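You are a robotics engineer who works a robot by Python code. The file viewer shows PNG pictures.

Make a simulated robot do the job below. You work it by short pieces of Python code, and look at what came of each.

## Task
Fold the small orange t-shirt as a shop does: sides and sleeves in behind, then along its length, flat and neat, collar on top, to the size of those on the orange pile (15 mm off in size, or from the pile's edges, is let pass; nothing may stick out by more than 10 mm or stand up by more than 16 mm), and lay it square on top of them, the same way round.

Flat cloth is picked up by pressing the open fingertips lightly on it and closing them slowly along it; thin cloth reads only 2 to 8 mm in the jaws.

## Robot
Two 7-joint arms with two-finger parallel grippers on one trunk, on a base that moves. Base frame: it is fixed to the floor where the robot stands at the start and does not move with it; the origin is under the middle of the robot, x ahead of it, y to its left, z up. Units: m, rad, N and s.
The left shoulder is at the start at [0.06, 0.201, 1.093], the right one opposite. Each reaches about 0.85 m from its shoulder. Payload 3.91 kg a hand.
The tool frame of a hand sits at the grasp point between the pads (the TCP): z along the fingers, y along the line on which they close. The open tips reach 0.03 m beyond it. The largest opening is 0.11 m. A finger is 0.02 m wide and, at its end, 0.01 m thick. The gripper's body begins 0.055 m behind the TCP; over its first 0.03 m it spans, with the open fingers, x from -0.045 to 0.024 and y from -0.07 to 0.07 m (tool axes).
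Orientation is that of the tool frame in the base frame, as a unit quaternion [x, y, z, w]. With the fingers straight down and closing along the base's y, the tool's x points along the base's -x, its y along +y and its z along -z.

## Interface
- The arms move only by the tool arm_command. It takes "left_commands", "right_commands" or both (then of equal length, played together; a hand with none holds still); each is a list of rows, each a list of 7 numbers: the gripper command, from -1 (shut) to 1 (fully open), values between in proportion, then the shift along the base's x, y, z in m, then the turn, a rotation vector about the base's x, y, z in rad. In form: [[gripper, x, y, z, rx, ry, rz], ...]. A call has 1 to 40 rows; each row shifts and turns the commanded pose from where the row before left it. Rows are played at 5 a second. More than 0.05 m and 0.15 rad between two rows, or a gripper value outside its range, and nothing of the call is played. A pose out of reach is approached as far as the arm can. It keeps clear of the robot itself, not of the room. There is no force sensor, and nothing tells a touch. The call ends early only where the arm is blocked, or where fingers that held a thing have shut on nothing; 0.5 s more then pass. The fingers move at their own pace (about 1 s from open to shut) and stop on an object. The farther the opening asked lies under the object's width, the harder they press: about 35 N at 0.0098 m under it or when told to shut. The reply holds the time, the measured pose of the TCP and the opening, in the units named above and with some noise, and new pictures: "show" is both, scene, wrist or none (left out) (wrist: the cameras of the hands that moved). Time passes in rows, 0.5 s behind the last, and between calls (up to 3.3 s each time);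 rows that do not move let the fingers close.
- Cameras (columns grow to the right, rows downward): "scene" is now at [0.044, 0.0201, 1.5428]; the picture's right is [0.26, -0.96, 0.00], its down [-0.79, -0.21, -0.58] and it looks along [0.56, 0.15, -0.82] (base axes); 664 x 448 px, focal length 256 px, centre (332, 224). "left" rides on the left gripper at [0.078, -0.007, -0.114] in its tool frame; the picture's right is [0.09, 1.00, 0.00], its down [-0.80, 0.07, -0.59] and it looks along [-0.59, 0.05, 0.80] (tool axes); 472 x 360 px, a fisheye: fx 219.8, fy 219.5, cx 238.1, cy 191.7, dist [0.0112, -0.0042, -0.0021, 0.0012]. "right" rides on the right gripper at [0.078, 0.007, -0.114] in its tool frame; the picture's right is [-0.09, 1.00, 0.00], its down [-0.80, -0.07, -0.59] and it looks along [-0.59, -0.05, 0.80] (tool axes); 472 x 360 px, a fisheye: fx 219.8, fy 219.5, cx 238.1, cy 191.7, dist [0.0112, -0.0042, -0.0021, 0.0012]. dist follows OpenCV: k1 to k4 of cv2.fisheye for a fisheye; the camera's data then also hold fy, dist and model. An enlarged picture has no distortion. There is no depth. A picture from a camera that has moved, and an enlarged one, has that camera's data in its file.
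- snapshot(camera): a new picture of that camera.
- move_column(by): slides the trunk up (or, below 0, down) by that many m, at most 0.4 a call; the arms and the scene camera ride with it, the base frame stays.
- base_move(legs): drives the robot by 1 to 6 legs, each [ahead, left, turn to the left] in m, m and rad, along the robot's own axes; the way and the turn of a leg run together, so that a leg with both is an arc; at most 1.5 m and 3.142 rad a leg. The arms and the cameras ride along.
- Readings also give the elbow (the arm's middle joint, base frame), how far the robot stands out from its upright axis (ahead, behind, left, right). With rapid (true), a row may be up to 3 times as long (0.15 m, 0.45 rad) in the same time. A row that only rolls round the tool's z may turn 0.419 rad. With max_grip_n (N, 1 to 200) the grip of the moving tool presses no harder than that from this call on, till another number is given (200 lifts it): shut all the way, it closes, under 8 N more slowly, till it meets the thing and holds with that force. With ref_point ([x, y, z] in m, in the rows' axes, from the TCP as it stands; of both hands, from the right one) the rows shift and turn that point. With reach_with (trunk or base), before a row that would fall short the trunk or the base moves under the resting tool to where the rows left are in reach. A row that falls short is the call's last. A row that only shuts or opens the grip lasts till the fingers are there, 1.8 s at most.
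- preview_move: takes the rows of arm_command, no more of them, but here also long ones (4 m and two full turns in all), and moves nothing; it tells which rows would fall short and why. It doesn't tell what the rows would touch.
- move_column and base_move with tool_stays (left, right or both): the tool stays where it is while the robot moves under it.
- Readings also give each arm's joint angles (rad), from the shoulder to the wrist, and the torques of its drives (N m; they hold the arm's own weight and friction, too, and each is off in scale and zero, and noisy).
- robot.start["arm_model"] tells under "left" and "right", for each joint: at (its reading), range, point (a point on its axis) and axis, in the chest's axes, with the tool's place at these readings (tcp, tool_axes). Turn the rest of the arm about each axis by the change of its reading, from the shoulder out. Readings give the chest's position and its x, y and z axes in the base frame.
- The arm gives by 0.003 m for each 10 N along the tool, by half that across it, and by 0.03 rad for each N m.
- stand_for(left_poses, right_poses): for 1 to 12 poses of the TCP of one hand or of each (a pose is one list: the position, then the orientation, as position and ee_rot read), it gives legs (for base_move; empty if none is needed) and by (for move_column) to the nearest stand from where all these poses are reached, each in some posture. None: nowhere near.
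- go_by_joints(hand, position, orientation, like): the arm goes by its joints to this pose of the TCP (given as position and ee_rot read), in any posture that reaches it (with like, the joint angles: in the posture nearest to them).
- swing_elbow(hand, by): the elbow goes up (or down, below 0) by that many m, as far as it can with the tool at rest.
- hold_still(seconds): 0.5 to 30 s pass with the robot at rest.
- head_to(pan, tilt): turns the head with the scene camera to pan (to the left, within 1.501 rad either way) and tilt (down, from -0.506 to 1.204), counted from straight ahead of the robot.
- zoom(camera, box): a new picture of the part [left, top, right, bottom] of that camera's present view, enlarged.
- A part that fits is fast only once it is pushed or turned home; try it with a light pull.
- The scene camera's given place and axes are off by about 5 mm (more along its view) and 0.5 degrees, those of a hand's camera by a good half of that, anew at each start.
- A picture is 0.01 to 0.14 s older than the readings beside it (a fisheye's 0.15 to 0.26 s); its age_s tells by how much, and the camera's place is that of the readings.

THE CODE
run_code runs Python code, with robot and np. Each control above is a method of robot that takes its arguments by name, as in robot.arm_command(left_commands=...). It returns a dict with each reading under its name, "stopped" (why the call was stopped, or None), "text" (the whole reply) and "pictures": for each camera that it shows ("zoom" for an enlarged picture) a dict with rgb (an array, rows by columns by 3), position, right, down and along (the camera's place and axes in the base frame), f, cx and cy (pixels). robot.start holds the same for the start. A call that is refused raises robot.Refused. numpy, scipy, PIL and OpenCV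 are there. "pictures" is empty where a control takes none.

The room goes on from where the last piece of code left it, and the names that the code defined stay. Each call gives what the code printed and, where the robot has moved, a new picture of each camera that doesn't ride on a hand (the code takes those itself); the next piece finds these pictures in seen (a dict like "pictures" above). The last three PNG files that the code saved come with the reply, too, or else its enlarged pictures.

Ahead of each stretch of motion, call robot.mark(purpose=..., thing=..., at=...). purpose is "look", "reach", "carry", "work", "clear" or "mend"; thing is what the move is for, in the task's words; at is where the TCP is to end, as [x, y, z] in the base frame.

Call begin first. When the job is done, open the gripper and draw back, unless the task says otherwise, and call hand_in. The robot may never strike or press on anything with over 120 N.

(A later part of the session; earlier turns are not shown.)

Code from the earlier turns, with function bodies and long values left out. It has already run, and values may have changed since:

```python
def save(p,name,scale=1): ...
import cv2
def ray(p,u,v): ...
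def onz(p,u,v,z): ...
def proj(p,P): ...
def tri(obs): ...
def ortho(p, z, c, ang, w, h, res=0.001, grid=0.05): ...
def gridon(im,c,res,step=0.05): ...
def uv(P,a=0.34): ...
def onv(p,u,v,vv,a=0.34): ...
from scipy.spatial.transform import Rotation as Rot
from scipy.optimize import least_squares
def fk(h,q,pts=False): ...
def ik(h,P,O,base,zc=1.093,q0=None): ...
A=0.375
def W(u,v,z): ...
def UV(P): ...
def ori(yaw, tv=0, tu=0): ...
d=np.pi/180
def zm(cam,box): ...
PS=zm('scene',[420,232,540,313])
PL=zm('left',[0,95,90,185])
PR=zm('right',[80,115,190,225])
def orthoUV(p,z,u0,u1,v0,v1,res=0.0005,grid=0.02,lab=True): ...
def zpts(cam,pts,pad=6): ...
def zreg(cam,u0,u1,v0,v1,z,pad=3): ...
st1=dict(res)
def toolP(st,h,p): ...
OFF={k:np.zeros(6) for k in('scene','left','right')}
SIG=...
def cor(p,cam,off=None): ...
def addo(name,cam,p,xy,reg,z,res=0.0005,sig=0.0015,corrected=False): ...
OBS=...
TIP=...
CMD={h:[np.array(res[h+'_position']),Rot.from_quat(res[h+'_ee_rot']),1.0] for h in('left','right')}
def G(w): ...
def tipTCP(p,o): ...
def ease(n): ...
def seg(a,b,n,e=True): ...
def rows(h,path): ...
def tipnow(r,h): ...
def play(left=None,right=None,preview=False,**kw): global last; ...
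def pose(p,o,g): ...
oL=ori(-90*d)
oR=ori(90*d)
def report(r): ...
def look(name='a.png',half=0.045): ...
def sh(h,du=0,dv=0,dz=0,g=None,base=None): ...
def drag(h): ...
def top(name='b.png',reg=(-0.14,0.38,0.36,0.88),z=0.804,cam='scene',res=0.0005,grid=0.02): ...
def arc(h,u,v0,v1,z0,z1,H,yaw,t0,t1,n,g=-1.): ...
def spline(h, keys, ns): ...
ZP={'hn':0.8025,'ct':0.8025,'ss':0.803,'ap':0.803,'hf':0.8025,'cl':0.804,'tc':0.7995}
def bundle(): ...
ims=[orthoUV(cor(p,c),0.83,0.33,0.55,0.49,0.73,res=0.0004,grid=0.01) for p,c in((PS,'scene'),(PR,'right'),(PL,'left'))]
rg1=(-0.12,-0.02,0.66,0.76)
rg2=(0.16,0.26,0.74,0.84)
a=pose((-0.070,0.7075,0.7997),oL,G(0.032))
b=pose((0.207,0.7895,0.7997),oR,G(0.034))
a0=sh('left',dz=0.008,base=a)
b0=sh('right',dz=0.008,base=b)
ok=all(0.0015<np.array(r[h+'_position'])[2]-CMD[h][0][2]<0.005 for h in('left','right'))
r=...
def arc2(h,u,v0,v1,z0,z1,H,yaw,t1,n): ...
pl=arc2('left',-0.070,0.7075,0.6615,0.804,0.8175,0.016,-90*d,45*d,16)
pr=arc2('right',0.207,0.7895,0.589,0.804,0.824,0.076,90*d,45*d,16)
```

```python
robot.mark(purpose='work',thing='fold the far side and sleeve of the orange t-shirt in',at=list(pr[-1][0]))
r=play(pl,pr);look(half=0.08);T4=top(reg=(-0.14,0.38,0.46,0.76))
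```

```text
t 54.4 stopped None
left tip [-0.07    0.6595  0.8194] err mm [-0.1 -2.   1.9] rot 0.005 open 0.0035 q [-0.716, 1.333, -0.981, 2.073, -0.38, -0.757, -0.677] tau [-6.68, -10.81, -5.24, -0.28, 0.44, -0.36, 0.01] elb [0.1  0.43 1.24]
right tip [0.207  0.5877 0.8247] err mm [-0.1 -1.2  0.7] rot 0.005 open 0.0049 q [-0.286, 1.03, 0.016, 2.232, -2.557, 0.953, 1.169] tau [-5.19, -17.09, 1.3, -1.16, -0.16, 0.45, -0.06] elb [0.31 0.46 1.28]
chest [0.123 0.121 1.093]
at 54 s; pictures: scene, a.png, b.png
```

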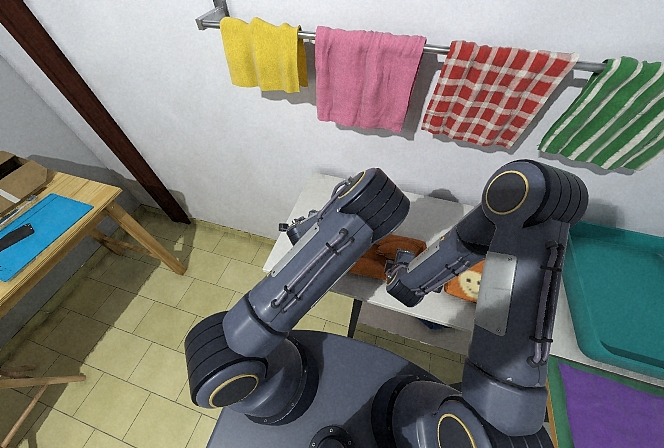

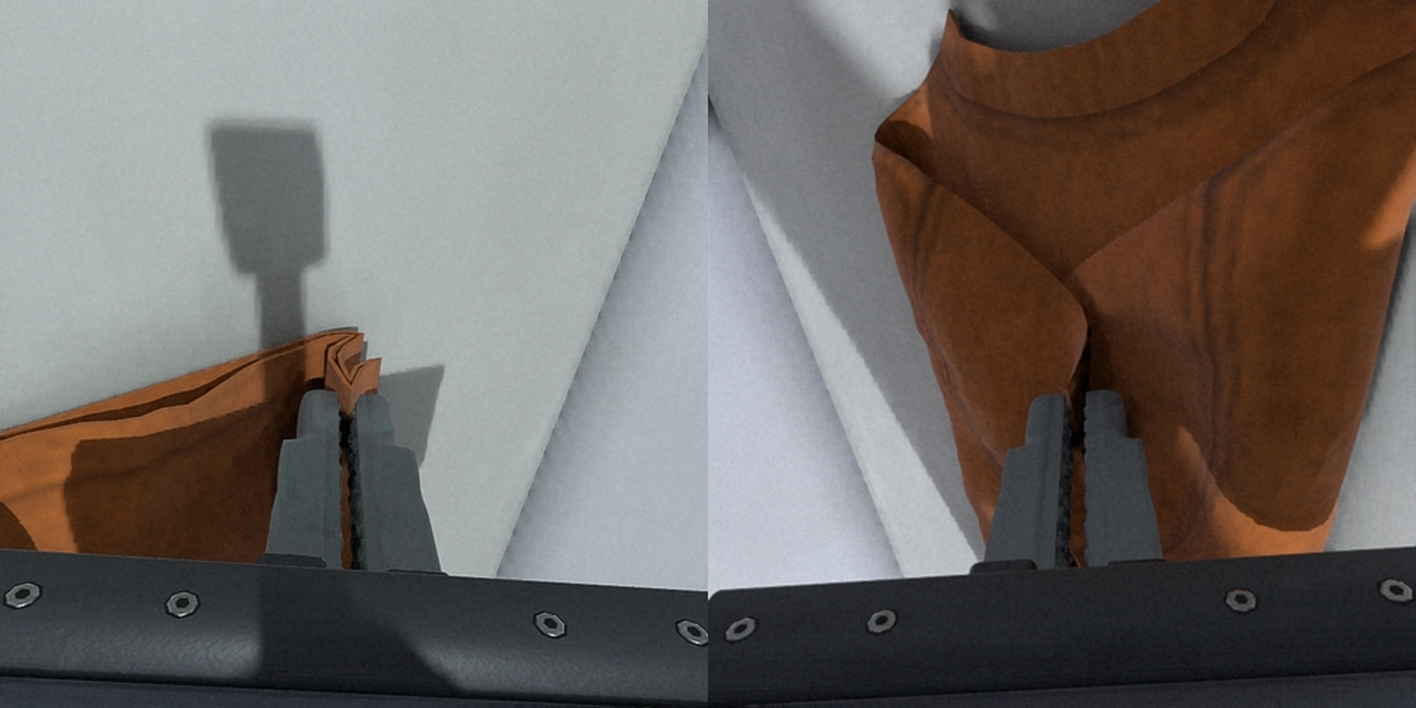

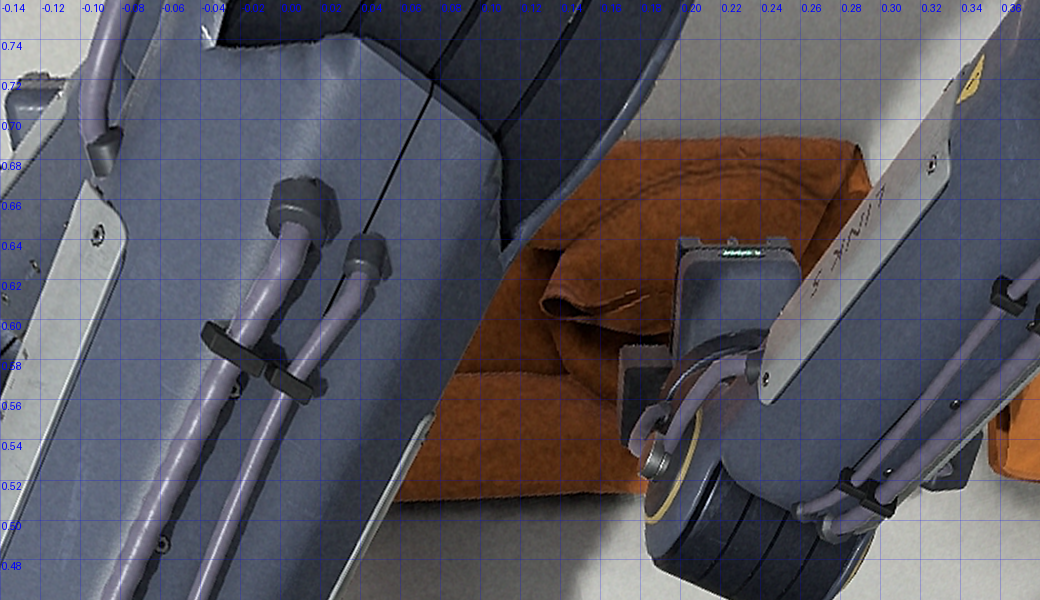

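```python
rg1=(-0.12,0.02,0.48,0.72);rg2=(0.14,0.34,0.48,0.72)
pa=zreg('left',*rg1,0.805);pb=zreg('right',*rg2,0.805)
print(UV(pa['position']),UV(pb['position']))
save(np.hstack([orthoUV(cor(pa,'left'),0.805,*rg1,res=0.0003,grid=0.01),orthoUV(cor(pb,'right'),0.805,*rg2,res=0.0003,grid=0.01)]),'c.png')
look(half=0.035)
```

```text
[-0.14880387  0.55378673  0.9168    ] [0.28510453 0.48185961 0.9202    ]
at 54 s; pictures: c.png, a.png
```

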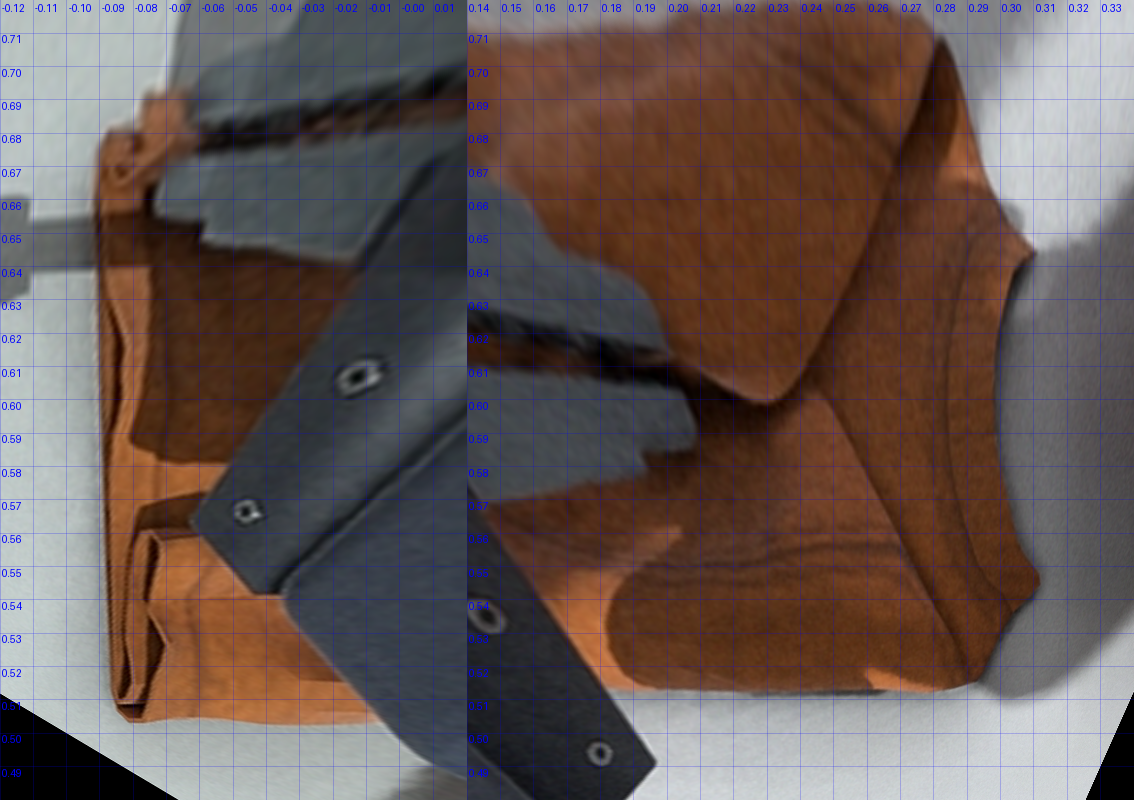

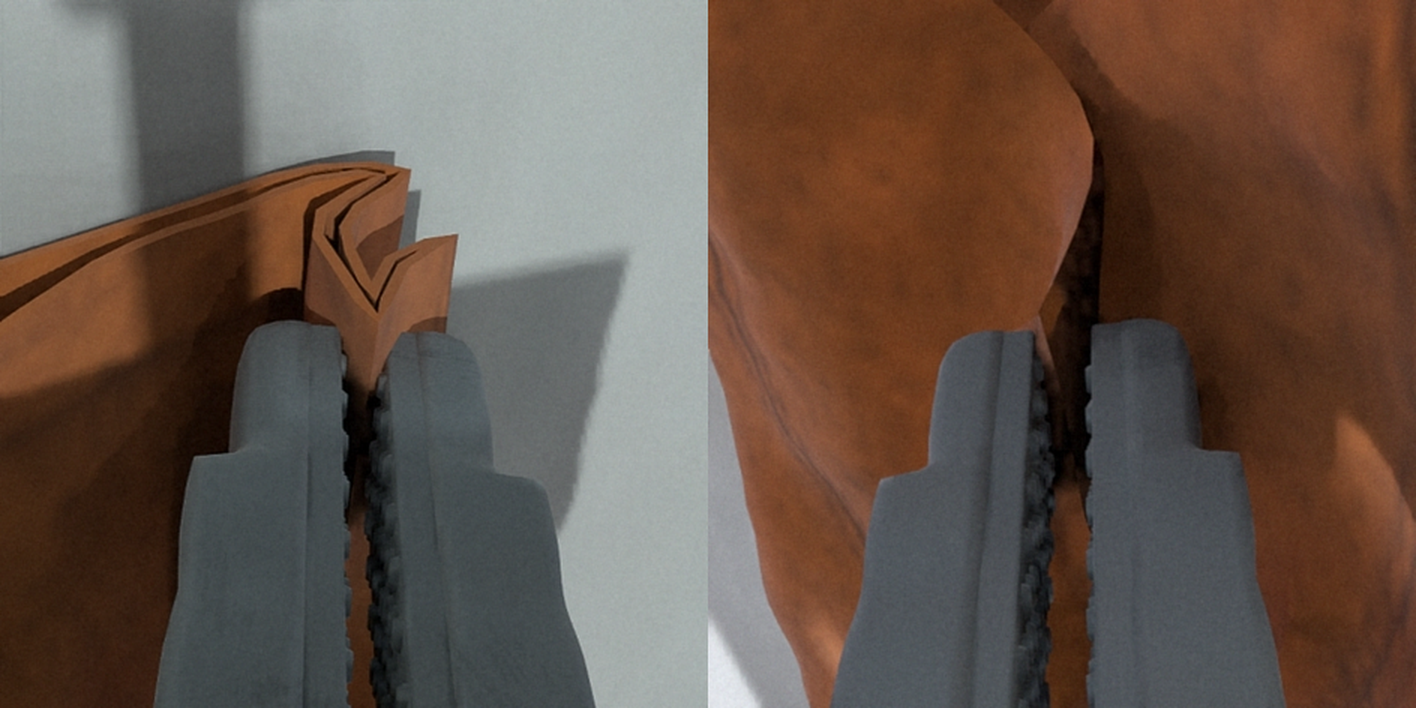

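```python
def segd(p,q,r_,s):
    t=np.linspace(0,1,15)[:,None];a=p+(q-p)*t;b=r_+(s-r_)*t
    return np.linalg.norm(a[:,None]-b[None],axis=2).min()
def links(h,q,base,zc=1.093):
    P,O,J=fk(h,q,True);Rb=Rot.from_euler('z',base[2]).as_matrix();c=np.array([base[0],base[1],zc])
    T=lambda x:Rb@x+c
    return [(T(J[1]),T(J[3])),(T(J[3]),T(J[5])),(T(J[5]),T(P-O[:,2]*0.08))]
def chk(bu,bv,dh,seq,qs=None,zc=1.093):
    b=W(bu,bv,0);base=(b[0],b[1],A+dh);qs=qs or {'left':[0.086,1.035,0.147,1.276,-0.606,0.929,-1.19],'right':[-0.243,0.775,0.096,2.169,-0.937,0.499,-0.356]}
    qs=dict(qs);print('stand',bu,bv,dh)
    for pl_,pr_ in seq:
        o=[]
        for h,p in(('left',pl_),('right',pr_)):
            q,e,er=ik(h,p[0],p[1].as_matrix(),base,zc,q0=qs[h]);qs[h]=q;o.append((q.round(2).tolist(),round(e,3)))
        Ll=links('left',qs['left'],base,zc);Lr=links('right',qs['right'],base,zc)
        print(o,'clear',[round(float(segd(*Ll[i],*Lr[j])),3) for i,j in((1,1),(1,2),(2,1),(0,1),(1,0))])
def seqA(leftfar,tilt=40*d):
    s=[]
    for u,z,t in((0.28,0.805,0),(0.11,0.92,tilt/2),(-0.06,0.825,tilt)):
        f=pose((u,0.667,z),ori(np.pi,0,t),-1);n=pose((u,0.527,z),ori(0,0,t),-1)
        s.append((f,n) if leftfar else (n,f))
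    return s
chk(0.122,0.121,0,seqA(True));chk(0.122,0.121,0,seqA(False));chk(0.03,0.11,-0.35,seqA(True));chk(0.10,0.12,0.35,seqA(False))
```

```text
stand 0.122 0.121 0
[([-0.45, 1.54, 0.37, 0.73, -0.74, 1.19, -2.25], np.float64(0.0)), ([-0.27, 0.84, -0.26, 1.99, -0.42, 0.39, 0.5], np.float64(0.0))] clear [0.113, 0.113, 0.14, 0.244, 0.313]
[([0.11, 0.99, 0.6, 1.38, -0.61, 0.96, -2.51], np.float64(0.0)), ([-0.86, 0.96, -0.24, 1.58, -0.37, 1.11, 0.93], np.float64(0.0))] clear [0.105, 0.105, 0.14, 0.235, 0.365]
[([0.87, 1.35, 1.11, 1.33, -0.85, 1.11, -2.95], np.float64(0.0)), ([-0.97, 1.87, -0.22, 0.28, -0.35, 1.88, 0.99], np.float64(0.0))] clear [0.068, 0.068, 0.14, 0.2, 0.36]
stand 0.122 0.121 0
[([-0.91, 1.29, -0.26, 1.38, 0.01, 0.74, 0.8], np.float64(0.0)), ([0.22, 1.08, 0.43, 1.42, -0.96, 0.95, -2.46], np.float64(0.0))] clear [0.109, 0.14, 0.109, 0.319, 0.21]
[([-0.39, 0.64, -0.08, 1.94, 0.09, 0.56, 0.25], np.float64(0.0)), ([-0.36, 1.23, 0.39, 1.0, -0.93, 1.52, -2.23], np.float64(0.0))] clear [0.111, 0.14, 0.111, 0.364, 0.253]
[([0.6, 0.8, 0.24, 1.89, 0.25, 0.63, -0.64], np.float64(0.0)), ([-0.75, 1.91, 0.93, 0.08, -1.66, 1.78, -2.33], np.float64(0.04))] clear [0.102, 0.102, 0.098, 0.285, 0.318]
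stand 0.03 0.11 -0.35
[([-0.25, 1.46, 0.32, 0.75, -0.72, 1.18, -2.12], np.float64(0.0)), ([-0.23, 0.98, -0.05, 1.67, -0.53, 0.63, 0.31], np.float64(0.0))] clear [0.123, 0.123, 0.14, 0.268, 0.353]
[([0.3, 0.83, 0.55, 1.54, -0.59, 0.82, -2.34], np.float64(0.0)), ([-0.85, 1.03, -0.08, 1.47, -0.54, 1.13, 0.77], np.float64(0.0))] clear [0.12, 0.12, 0.14, 0.247, 0.384]
[([1.14, 1.08, 0.94, 1.62, -0.6, 0.76, -2.95], np.float64(0.0)), ([-1.13, 1.79, -0.08, 0.5, -0.52, 1.71, 0.89], np.float64(0.0))] clear [0.103, 0.103, 0.14, 0.167, 0.38]
stand 0.1 0.12 0.35
[([-1.06, 1.51, -0.01, 0.97, -0.19, 0.98, 0.84], np.float64(0.0)), ([0.67, 0.79, 0.39, 1.71, -0.94, 0.76, -2.48], np.float64(0.0))] clear [0.118, 0.14, 0.118, 0.346, 0.175]
[([-0.55, 0.92, 0.17, 1.63, -0.12, 0.71, 0.43], np.float64(0.0)), ([0.04, 0.88, 0.37, 1.44, -0.92, 1.37, -2.08], np.float64(0.0))] clear [0.123, 0.14, 0.123, 0.389, 0.264]
[([0.25, 1.07, 0.41, 1.65, -0.07, 0.7, -0.26], np.float64(0.0)), ([-0.4, 1.76, 0.25, 0.23, -1.02, 1.89, -2.24], np.float64(0.0))] clear [0.113, 0.14, 0.109, 0.369, 0.255]
at 54 s; pictures: none, as the robot has not moved
```

```python
chk(0.122,0.121,0,seqA(False,25*d));chk(0.122,0.121,0,seqA(True,25*d))
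kl=[(-0.070,0.6615,0.8175,-90*d,45*d,0,0.004),(-0.070,0.661,0.8185,-90*d,45*d,0,0.022),(-0.070,0.659,0.8185,-90*d,45*d,0,0.022),(-0.070,0.615,0.819,-90*d,40*d,0,0.022),(-0.065,0.585,0.845,-80*d,22*d,0,0.026),(-0.04,0.55,0.885,-50*d,0,0,0.032)]
kr=[(0.207,0.589,0.824,90*d,45*d,0,0.005),(0.207,0.5885,0.8255,90*d,45*d,0,0.022),(0.207,0.5865,0.8255,90*d,45*d,0,0.022),(0.207,0.535,0.826,90*d,38*d,0,0.022),(0.235,0.52,0.86,90*d,20*d,0,0.026),(0.30,0.56,0.895,90*d,0,0,0.032)]
ns=[3,3,6,4,6]
pl=spline('left',kl,ns);pr=spline('right',kr,ns)
play(pl,pr,preview=True)
robot.mark(purpose='clear',thing='far side of the orange t-shirt',at=list(pr[-1][0]))
r=play(pl,pr);T5=top(reg=(-0.14,0.38,0.46,0.76))
```

```text
stand 0.122 0.121 0
[([-0.91, 1.29, -0.26, 1.38, 0.01, 0.74, 0.8], np.float64(0.0)), ([0.22, 1.08, 0.43, 1.42, -0.96, 0.95, -2.46], np.float64(0.0))] clear [0.109, 0.14, 0.109, 0.319, 0.21]
[([-0.57, 0.67, -0.21, 1.9, 0.01, 0.63, 0.39], np.float64(0.0)), ([-0.29, 1.17, 0.44, 1.08, -0.9, 1.42, -2.23], np.float64(0.0))] clear [0.111, 0.14, 0.111, 0.366, 0.253]
[([0.32, 0.72, 0.07, 1.97, 0.08, 0.48, -0.34], np.float64(0.0)), ([-0.71, 1.85, 0.49, 0.08, -1.06, 1.68, -2.34], np.float64(0.019))] clear [0.101, 0.115, 0.099, 0.293, 0.273]
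stand 0.122 0.121 0
[([-0.45, 1.54, 0.37, 0.73, -0.74, 1.19, -2.25], np.float64(0.0)), ([-0.27, 0.84, -0.26, 1.99, -0.42, 0.39, 0.5], np.float64(0.0))] clear [0.113, 0.113, 0.14, 0.244, 0.313]
[([-0.0, 0.99, 0.51, 1.34, -0.65, 1.03, -2.45], np.float64(0.0)), ([-0.8, 0.89, -0.2, 1.66, -0.35, 1.0, 0.89], np.float64(0.0))] clear [0.105, 0.105, 0.14, 0.239, 0.363]
[([0.56, 1.06, 0.63, 1.4, -0.6, 0.89, -2.95], np.float64(0.0)), ([-0.96, 1.56, -0.16, 0.81, -0.29, 1.43, 1.05], np.float64(0.0))] clear [0.09, 0.09, 0.14, 0.198, 0.338]
left_commands 22 max step 0.011 0.124
right_commands 22 max step 0.019 0.093
every row is in reach
t 65.4 stopped None
left tip [-0.0392  0.5484  0.8871] err mm [ 0.8 -1.5  2.1] rot 0.003 open 0.0331 q [-0.164, 0.628, -0.042, 1.927, -0.513, 0.7, -0.333] tau [-5.99, -9.54, 1.87, -2.35, -0.09, -0.04, -0.01] elb [-0.14  0.37  1.36]
right tip [0.3004 0.5585 0.896 ] err mm [ 0.4 -1.5  1. ] rot 0.003 open 0.031 q [0.028, 0.607, 0.15, 1.899, -0.637, 0.782, -0.977] tau [-4.7, -15.43, 1.85, -4.41, -0.08, -0.11, 0.06] elb [0.42 0.37 1.35]
chest [0.123 0.121 1.093]
at 65 s; pictures: scene, b.png
```

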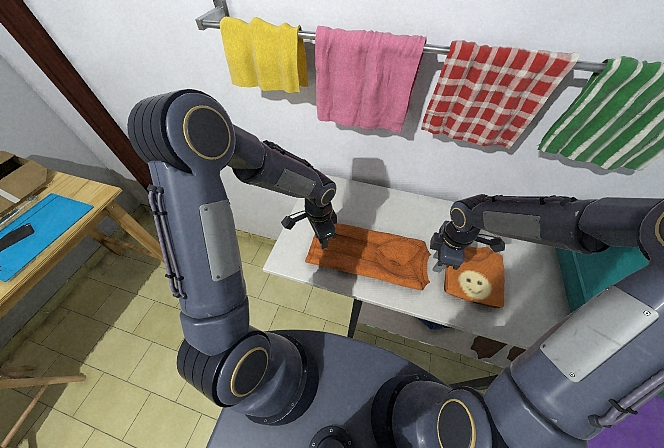

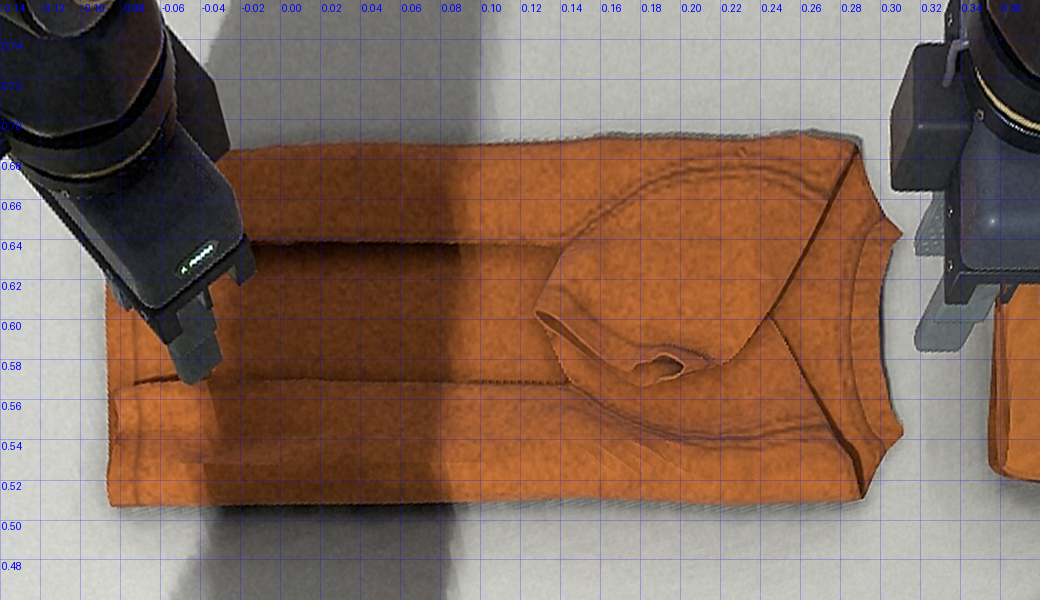

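```python
save(zreg('scene',0.11,0.30,0.52,0.69,0.81),'a.png',1.5)
pa=zreg('right',0.12,0.32,0.5,0.7,0.81);pb=zreg('left',-0.1,0.1,0.5,0.7,0.81)
save(np.hstack([pb['rgb'],pa['rgb']]),'b.png',1.7)
print(UV(pa['position']),UV(pb['position']))
save(np.hstack([orthoUV(cor(pb,'left'),0.808,-0.12,0.1,0.48,0.72,res=0.0004,grid=0.01),orthoUV(cor(pa,'right'),0.808,0.12,0.34,0.48,0.72,res=0.0004,grid=0.01)]),'c.png')
```

```text
[0.37916687 0.55155012 1.0379    ] [-0.09491395  0.49302591  1.0312    ]
at 65 s; pictures: a.png, b.png, c.png
```

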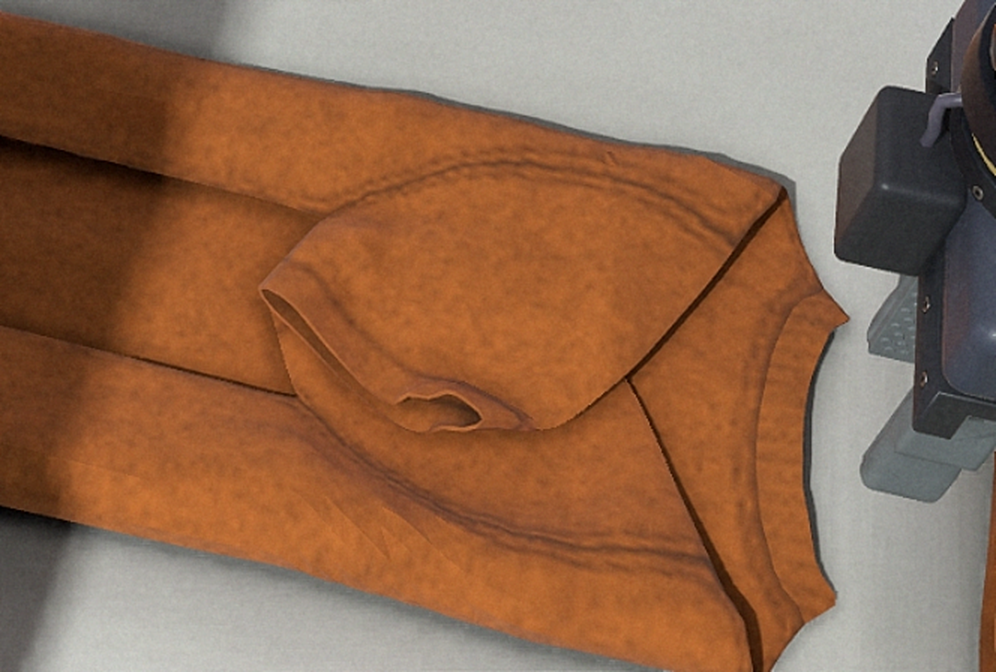

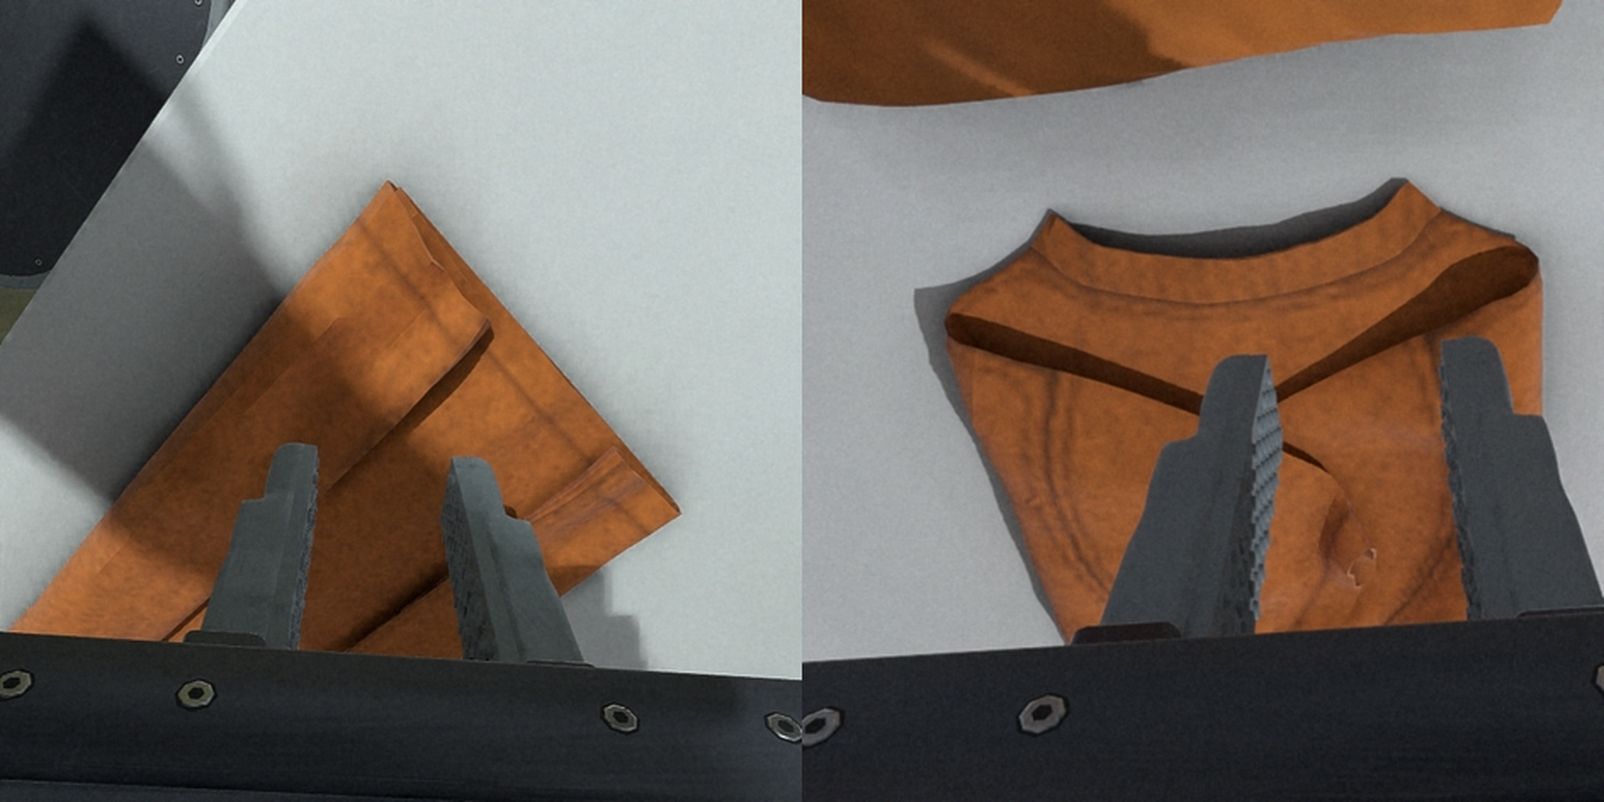

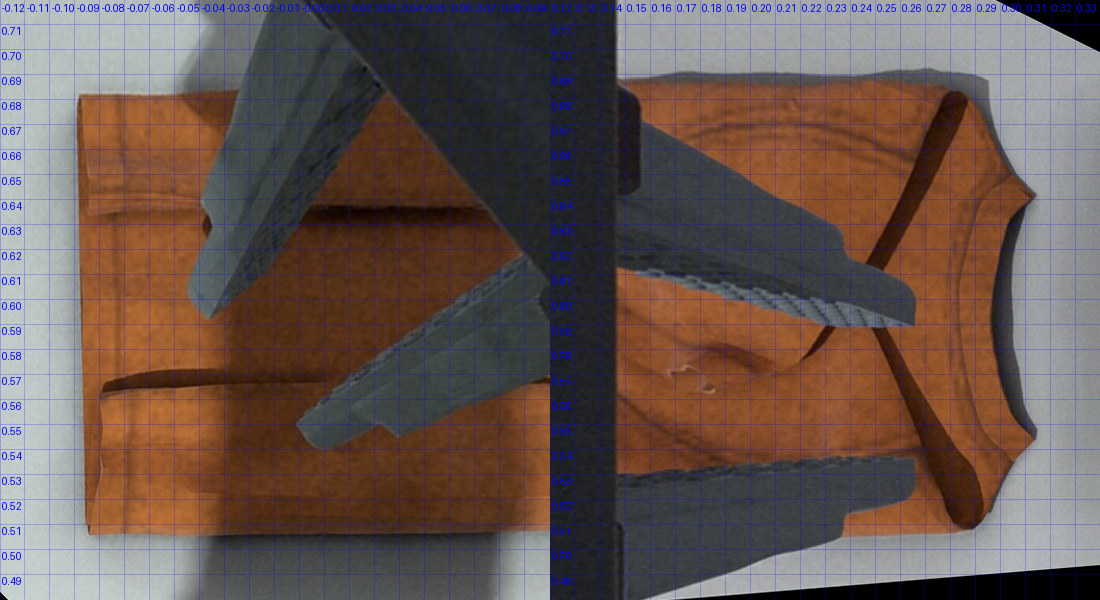

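```python
pa=zreg('right',0.15,0.24,0.55,0.61,0.818,1);pb=zreg('scene',0.14,0.24,0.55,0.61,0.815,1)
def enh(im):
    lab=cv2.cvtColor(im,cv2.COLOR_RGB2LAB);lab[...,0]=cv2.createCLAHE(3.0,(4,4)).apply(cv2.GaussianBlur(lab[...,0],(3,3),0));return cv2.cvtColor(lab,cv2.COLOR_LAB2RGB)
save(enh(pa['rgb']),'a.png',2);save(enh(pb['rgb']),'b.png',1.6)
```

```text
at 65 s; pictures: a.png, b.png
```

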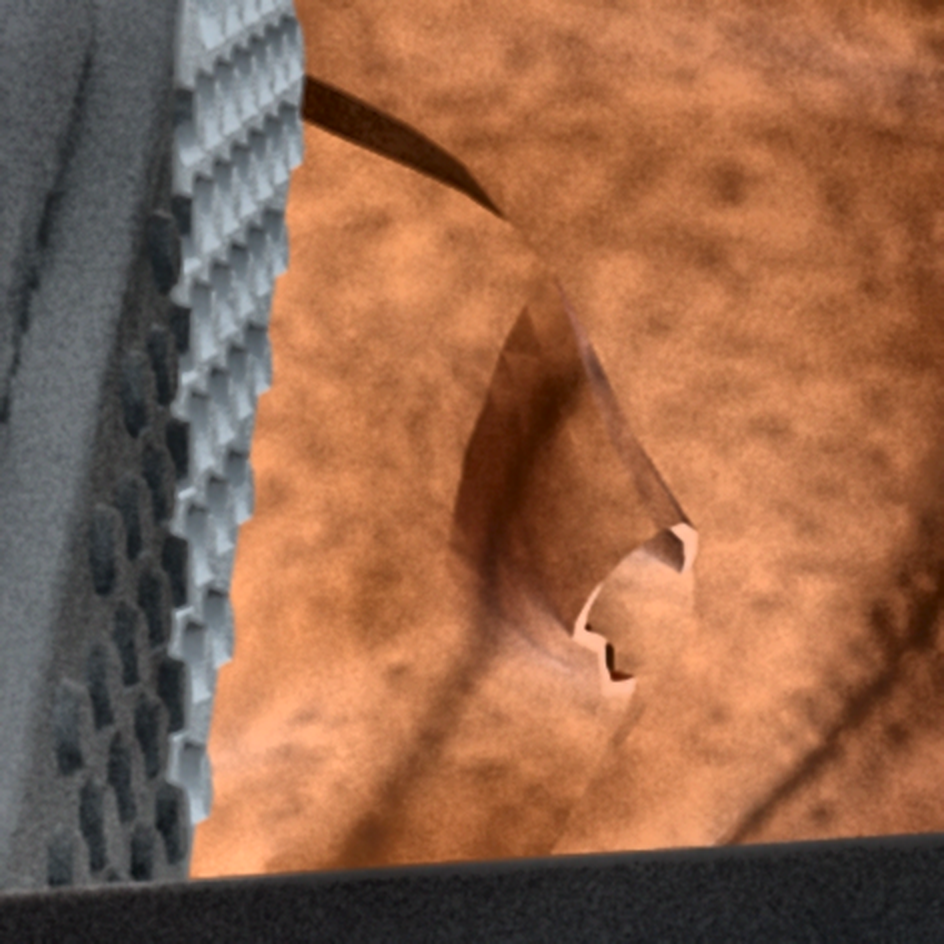

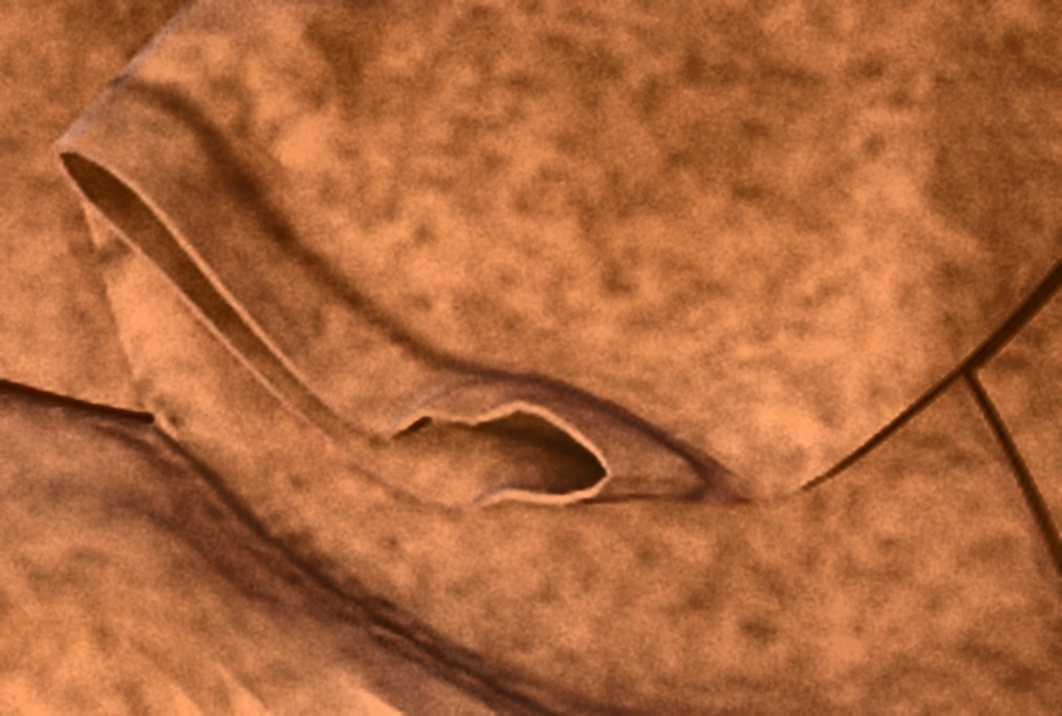

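```python
kl=[(-0.04,0.55,0.885,-50*d,0,0,0.032),(0.11,0.605,0.865,-20*d,0,0,0.016),(0.197,0.612,0.822,0,0,0,0.012),(0.198,0.588,0.812,0,0,0,0.012),(0.198,0.548,0.8115,0,0,0,0.012),(0.225,0.53,0.835,0,0,0,0.022),(0.279,0.529,0.832,0,0,0,0.034)]
kr=[(0.30,0.56,0.895,90*d,0,0,0.032),(0.335,0.62,0.892,125*d,0,0,0.034),(0.35,0.675,0.885,160*d,0,0,0.034),(0.348,0.68,0.878,172*d,0,0,0.034),(0.335,0.678,0.868,180*d,0,0,0.034),(0.305,0.672,0.85,180*d,0,0,0.034),(0.279,0.667,0.832,180*d,0,0,0.034)]
ns=[6,5,3,5,3,4]
pl=spline('left',kl,ns);pr=spline('right',kr,ns)
play(pl,pr,preview=True)
robot.mark(purpose='work',thing='smooth the sleeve tip, then on to the shoulders of the orange t-shirt',at=list(pl[-1][0]))
r=play(pl,pr);look(half=0.07);T5=top(reg=(-0.14,0.38,0.46,0.76))
```

```text
left_commands 26 max step 0.031 0.095
right_commands 26 max step 0.014 0.133
every row is in reach
t 71.6 stopped None
left tip [0.2792 0.5269 0.8335] err mm [ 0.3 -2.1  1.5] rot 0.002 open 0.0342 q [-0.86, 1.21, -0.155, 1.396, -0.141, 0.794, 0.897] tau [-6.51, -14.45, 0.2, -2.88, -0.05, -0.07, 0.05] elb [0.1  0.39 1.29]
right tip [0.28   0.6657 0.8333] err mm [ 0.8 -1.2  1.3] rot 0.009 open 0.0339 q [0.188, 1.004, 0.412, 1.449, -0.892, 0.976, -2.473] tau [-6.56, -21.84, 3.05, -4.39, 0.03, -0.05, 0.01] elb [0.44 0.46 1.25]
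chest [0.124 0.121 1.093]
at 72 s; pictures: scene, a.png, b.png
```

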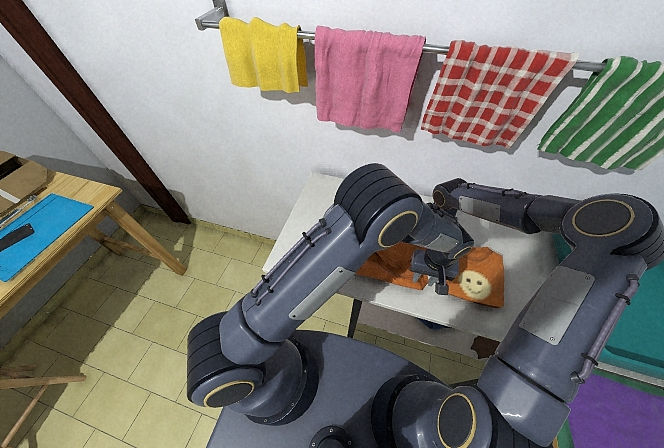

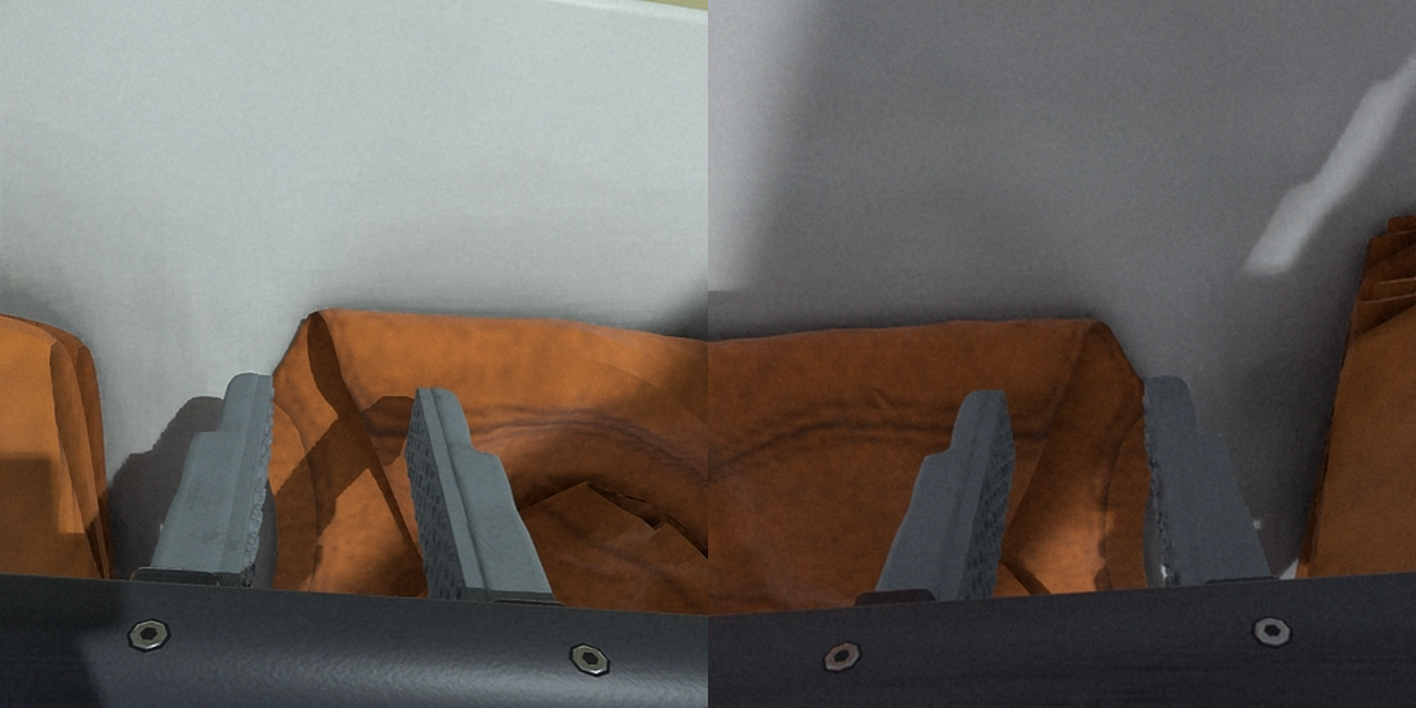

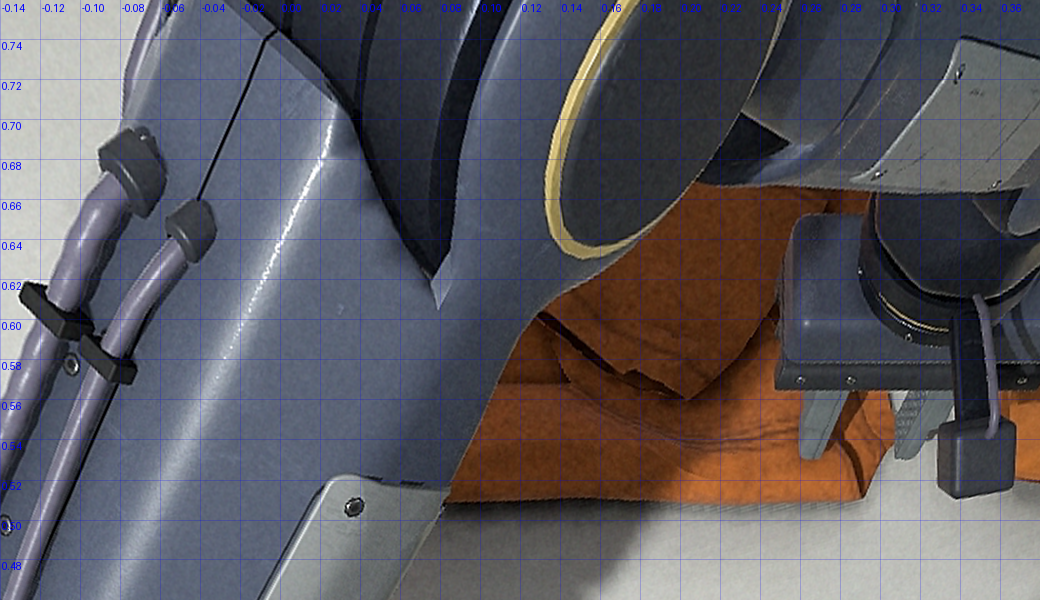

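```python
rg1=(0.18,0.40,0.49,0.60);rg2=(0.18,0.40,0.62,0.73)
pa=zreg('left',*rg1,0.805);pb=zreg('right',*rg2,0.805)
save(np.vstack([orthoUV(cor(pb,'right'),0.805,*rg2,res=0.0002,grid=0.01),orthoUV(cor(pa,'left'),0.805,*rg1,res=0.0002,grid=0.01)]),'c.png')
PRf=zreg('right',0.34,0.46,0.62,0.73,0.82);PLn=zreg('left',0.34,0.46,0.49,0.6,0.82)
save(np.hstack([enh(PLn['rgb']),enh(PRf['rgb'])]),'a.png',1.6)
```

```text
at 72 s; pictures: c.png, a.png
```

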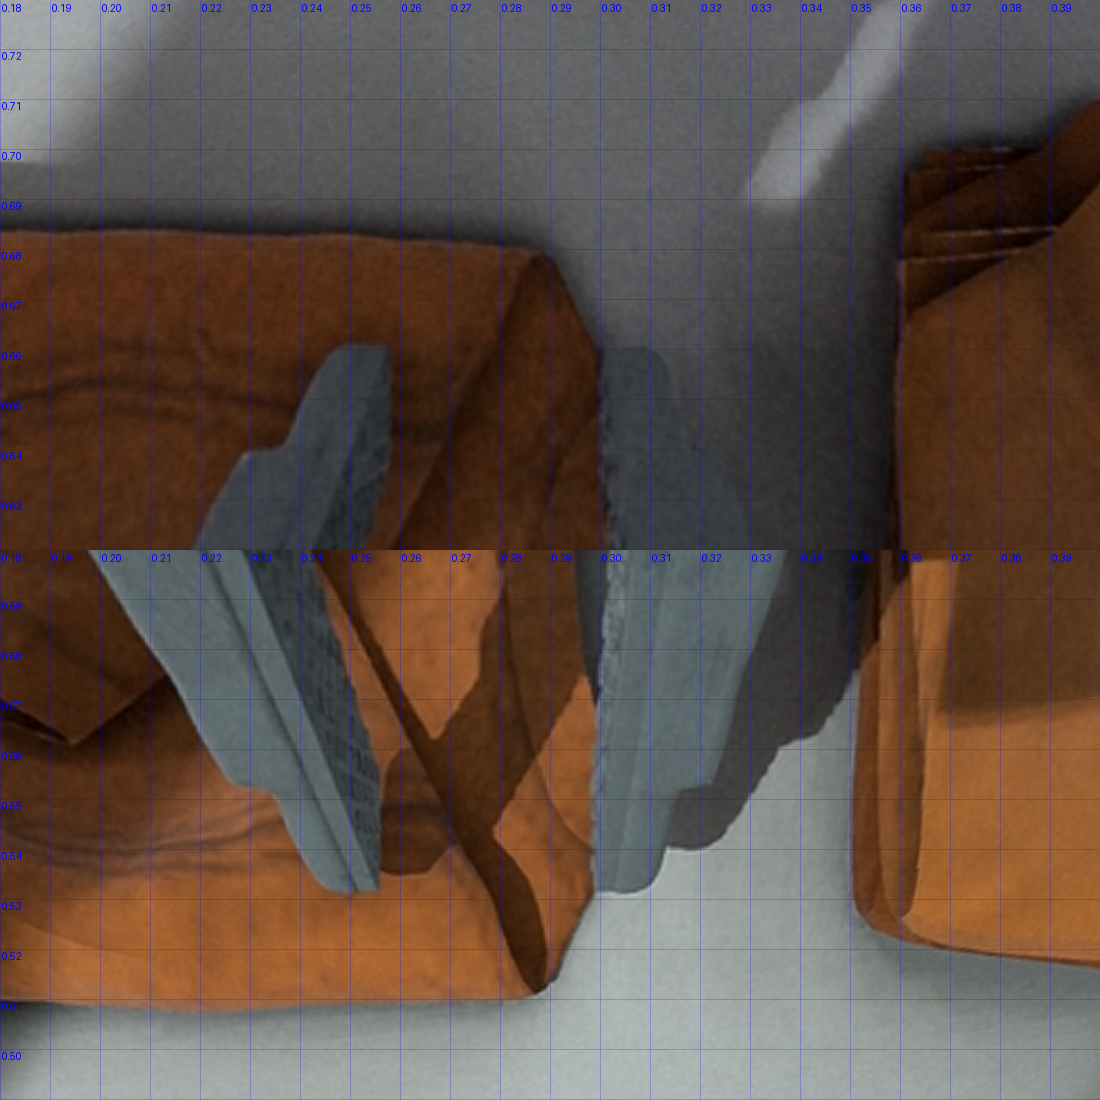

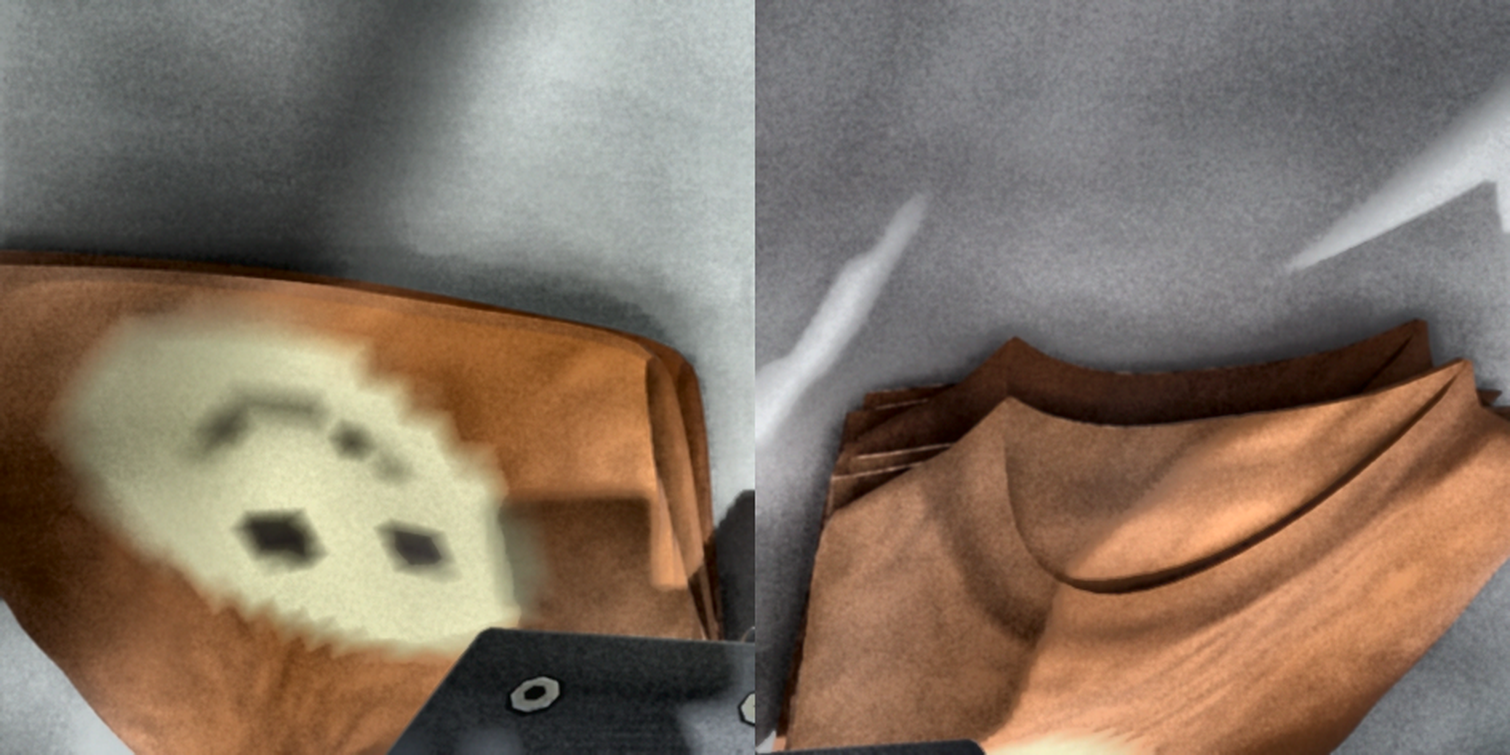

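```python
a=pose((0.276,0.5295,0.8012),ori(0,0,-2.5*d),G(0.034));b=pose((0.275,0.6645,0.8012),ori(np.pi,0,-2.5*d),G(0.034))
a0=sh('left',dz=0.010,base=a);b0=sh('right',dz=0.010,base=b)
pl=seg(CMD['left'],a0,3)+seg(a0,a,3);pr=seg(CMD['right'],b0,3)+seg(b0,b,3)
robot.mark(purpose='reach',thing='shoulder corners of the orange t-shirt',at=list(a[0]))
r=play(pl,pr);look('b.png')
ok=all(0.002<np.array(r[h+'_position'])[2]-CMD[h][0][2]<0.0055 for h in('left','right'))
if ok:
    robot.mark(purpose='work',thing='pinch the shoulder corners of the orange t-shirt',at=list(a[0]))
    ws=(0.029,0.024,0.019,0.014,0.009,0,0)
    r=play([sh('left',g=G(w)) for w in ws],[sh('right',g=G(w)) for w in ws],max_grip_n=18)
    look()
```

```text
t 73.3 stopped None
left tip [0.2761 0.5279 0.8037] err mm [ 0.3 -1.6  2.5] rot 0.006 open 0.0342 q [-0.866, 1.293, -0.175, 1.351, -0.152, 0.796, 0.913] tau [-5.01, -12.63, -0.19, -2.53, -0.04, -0.11, -0.02] elb [0.12 0.39 1.26]
right tip [0.2761 0.6635 0.8042] err mm [ 1.2 -1.   3. ] rot 0.003 open 0.0339 q [0.229, 1.056, 0.412, 1.452, -0.899, 0.899, -2.492] tau [-5.32, -18.31, 2.53, -2.95, 0.12, -0.02, -0.05] elb [0.44 0.47 1.23]
chest [0.124 0.121 1.093]
t 76.7 stopped None
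left tip [0.2759 0.5281 0.8042] err mm [ 0.1 -1.5  3. ] rot 0.006 open 0.0023 q [-0.869, 1.292, -0.176, 1.354, -0.155, 0.792, 0.913] tau [-5.75, -12.59, 0.25, -2.3, 0.03, -0.08, 0.02] elb [0.12 0.39 1.27]
right tip [0.2756 0.6637 0.8047] err mm [ 0.8 -0.8  3.5] rot 0.008 open 0.0023 q [0.229, 1.056, 0.414, 1.45, -0.895, 0.899, -2.498] tau [-4.73, -18.34, 1.67, -2.76, -0.14, 0.14, 0.02] elb [0.44 0.47 1.23]
chest [0.124 0.121 1.093]
at 77 s; pictures: scene, b.png, a.png
```

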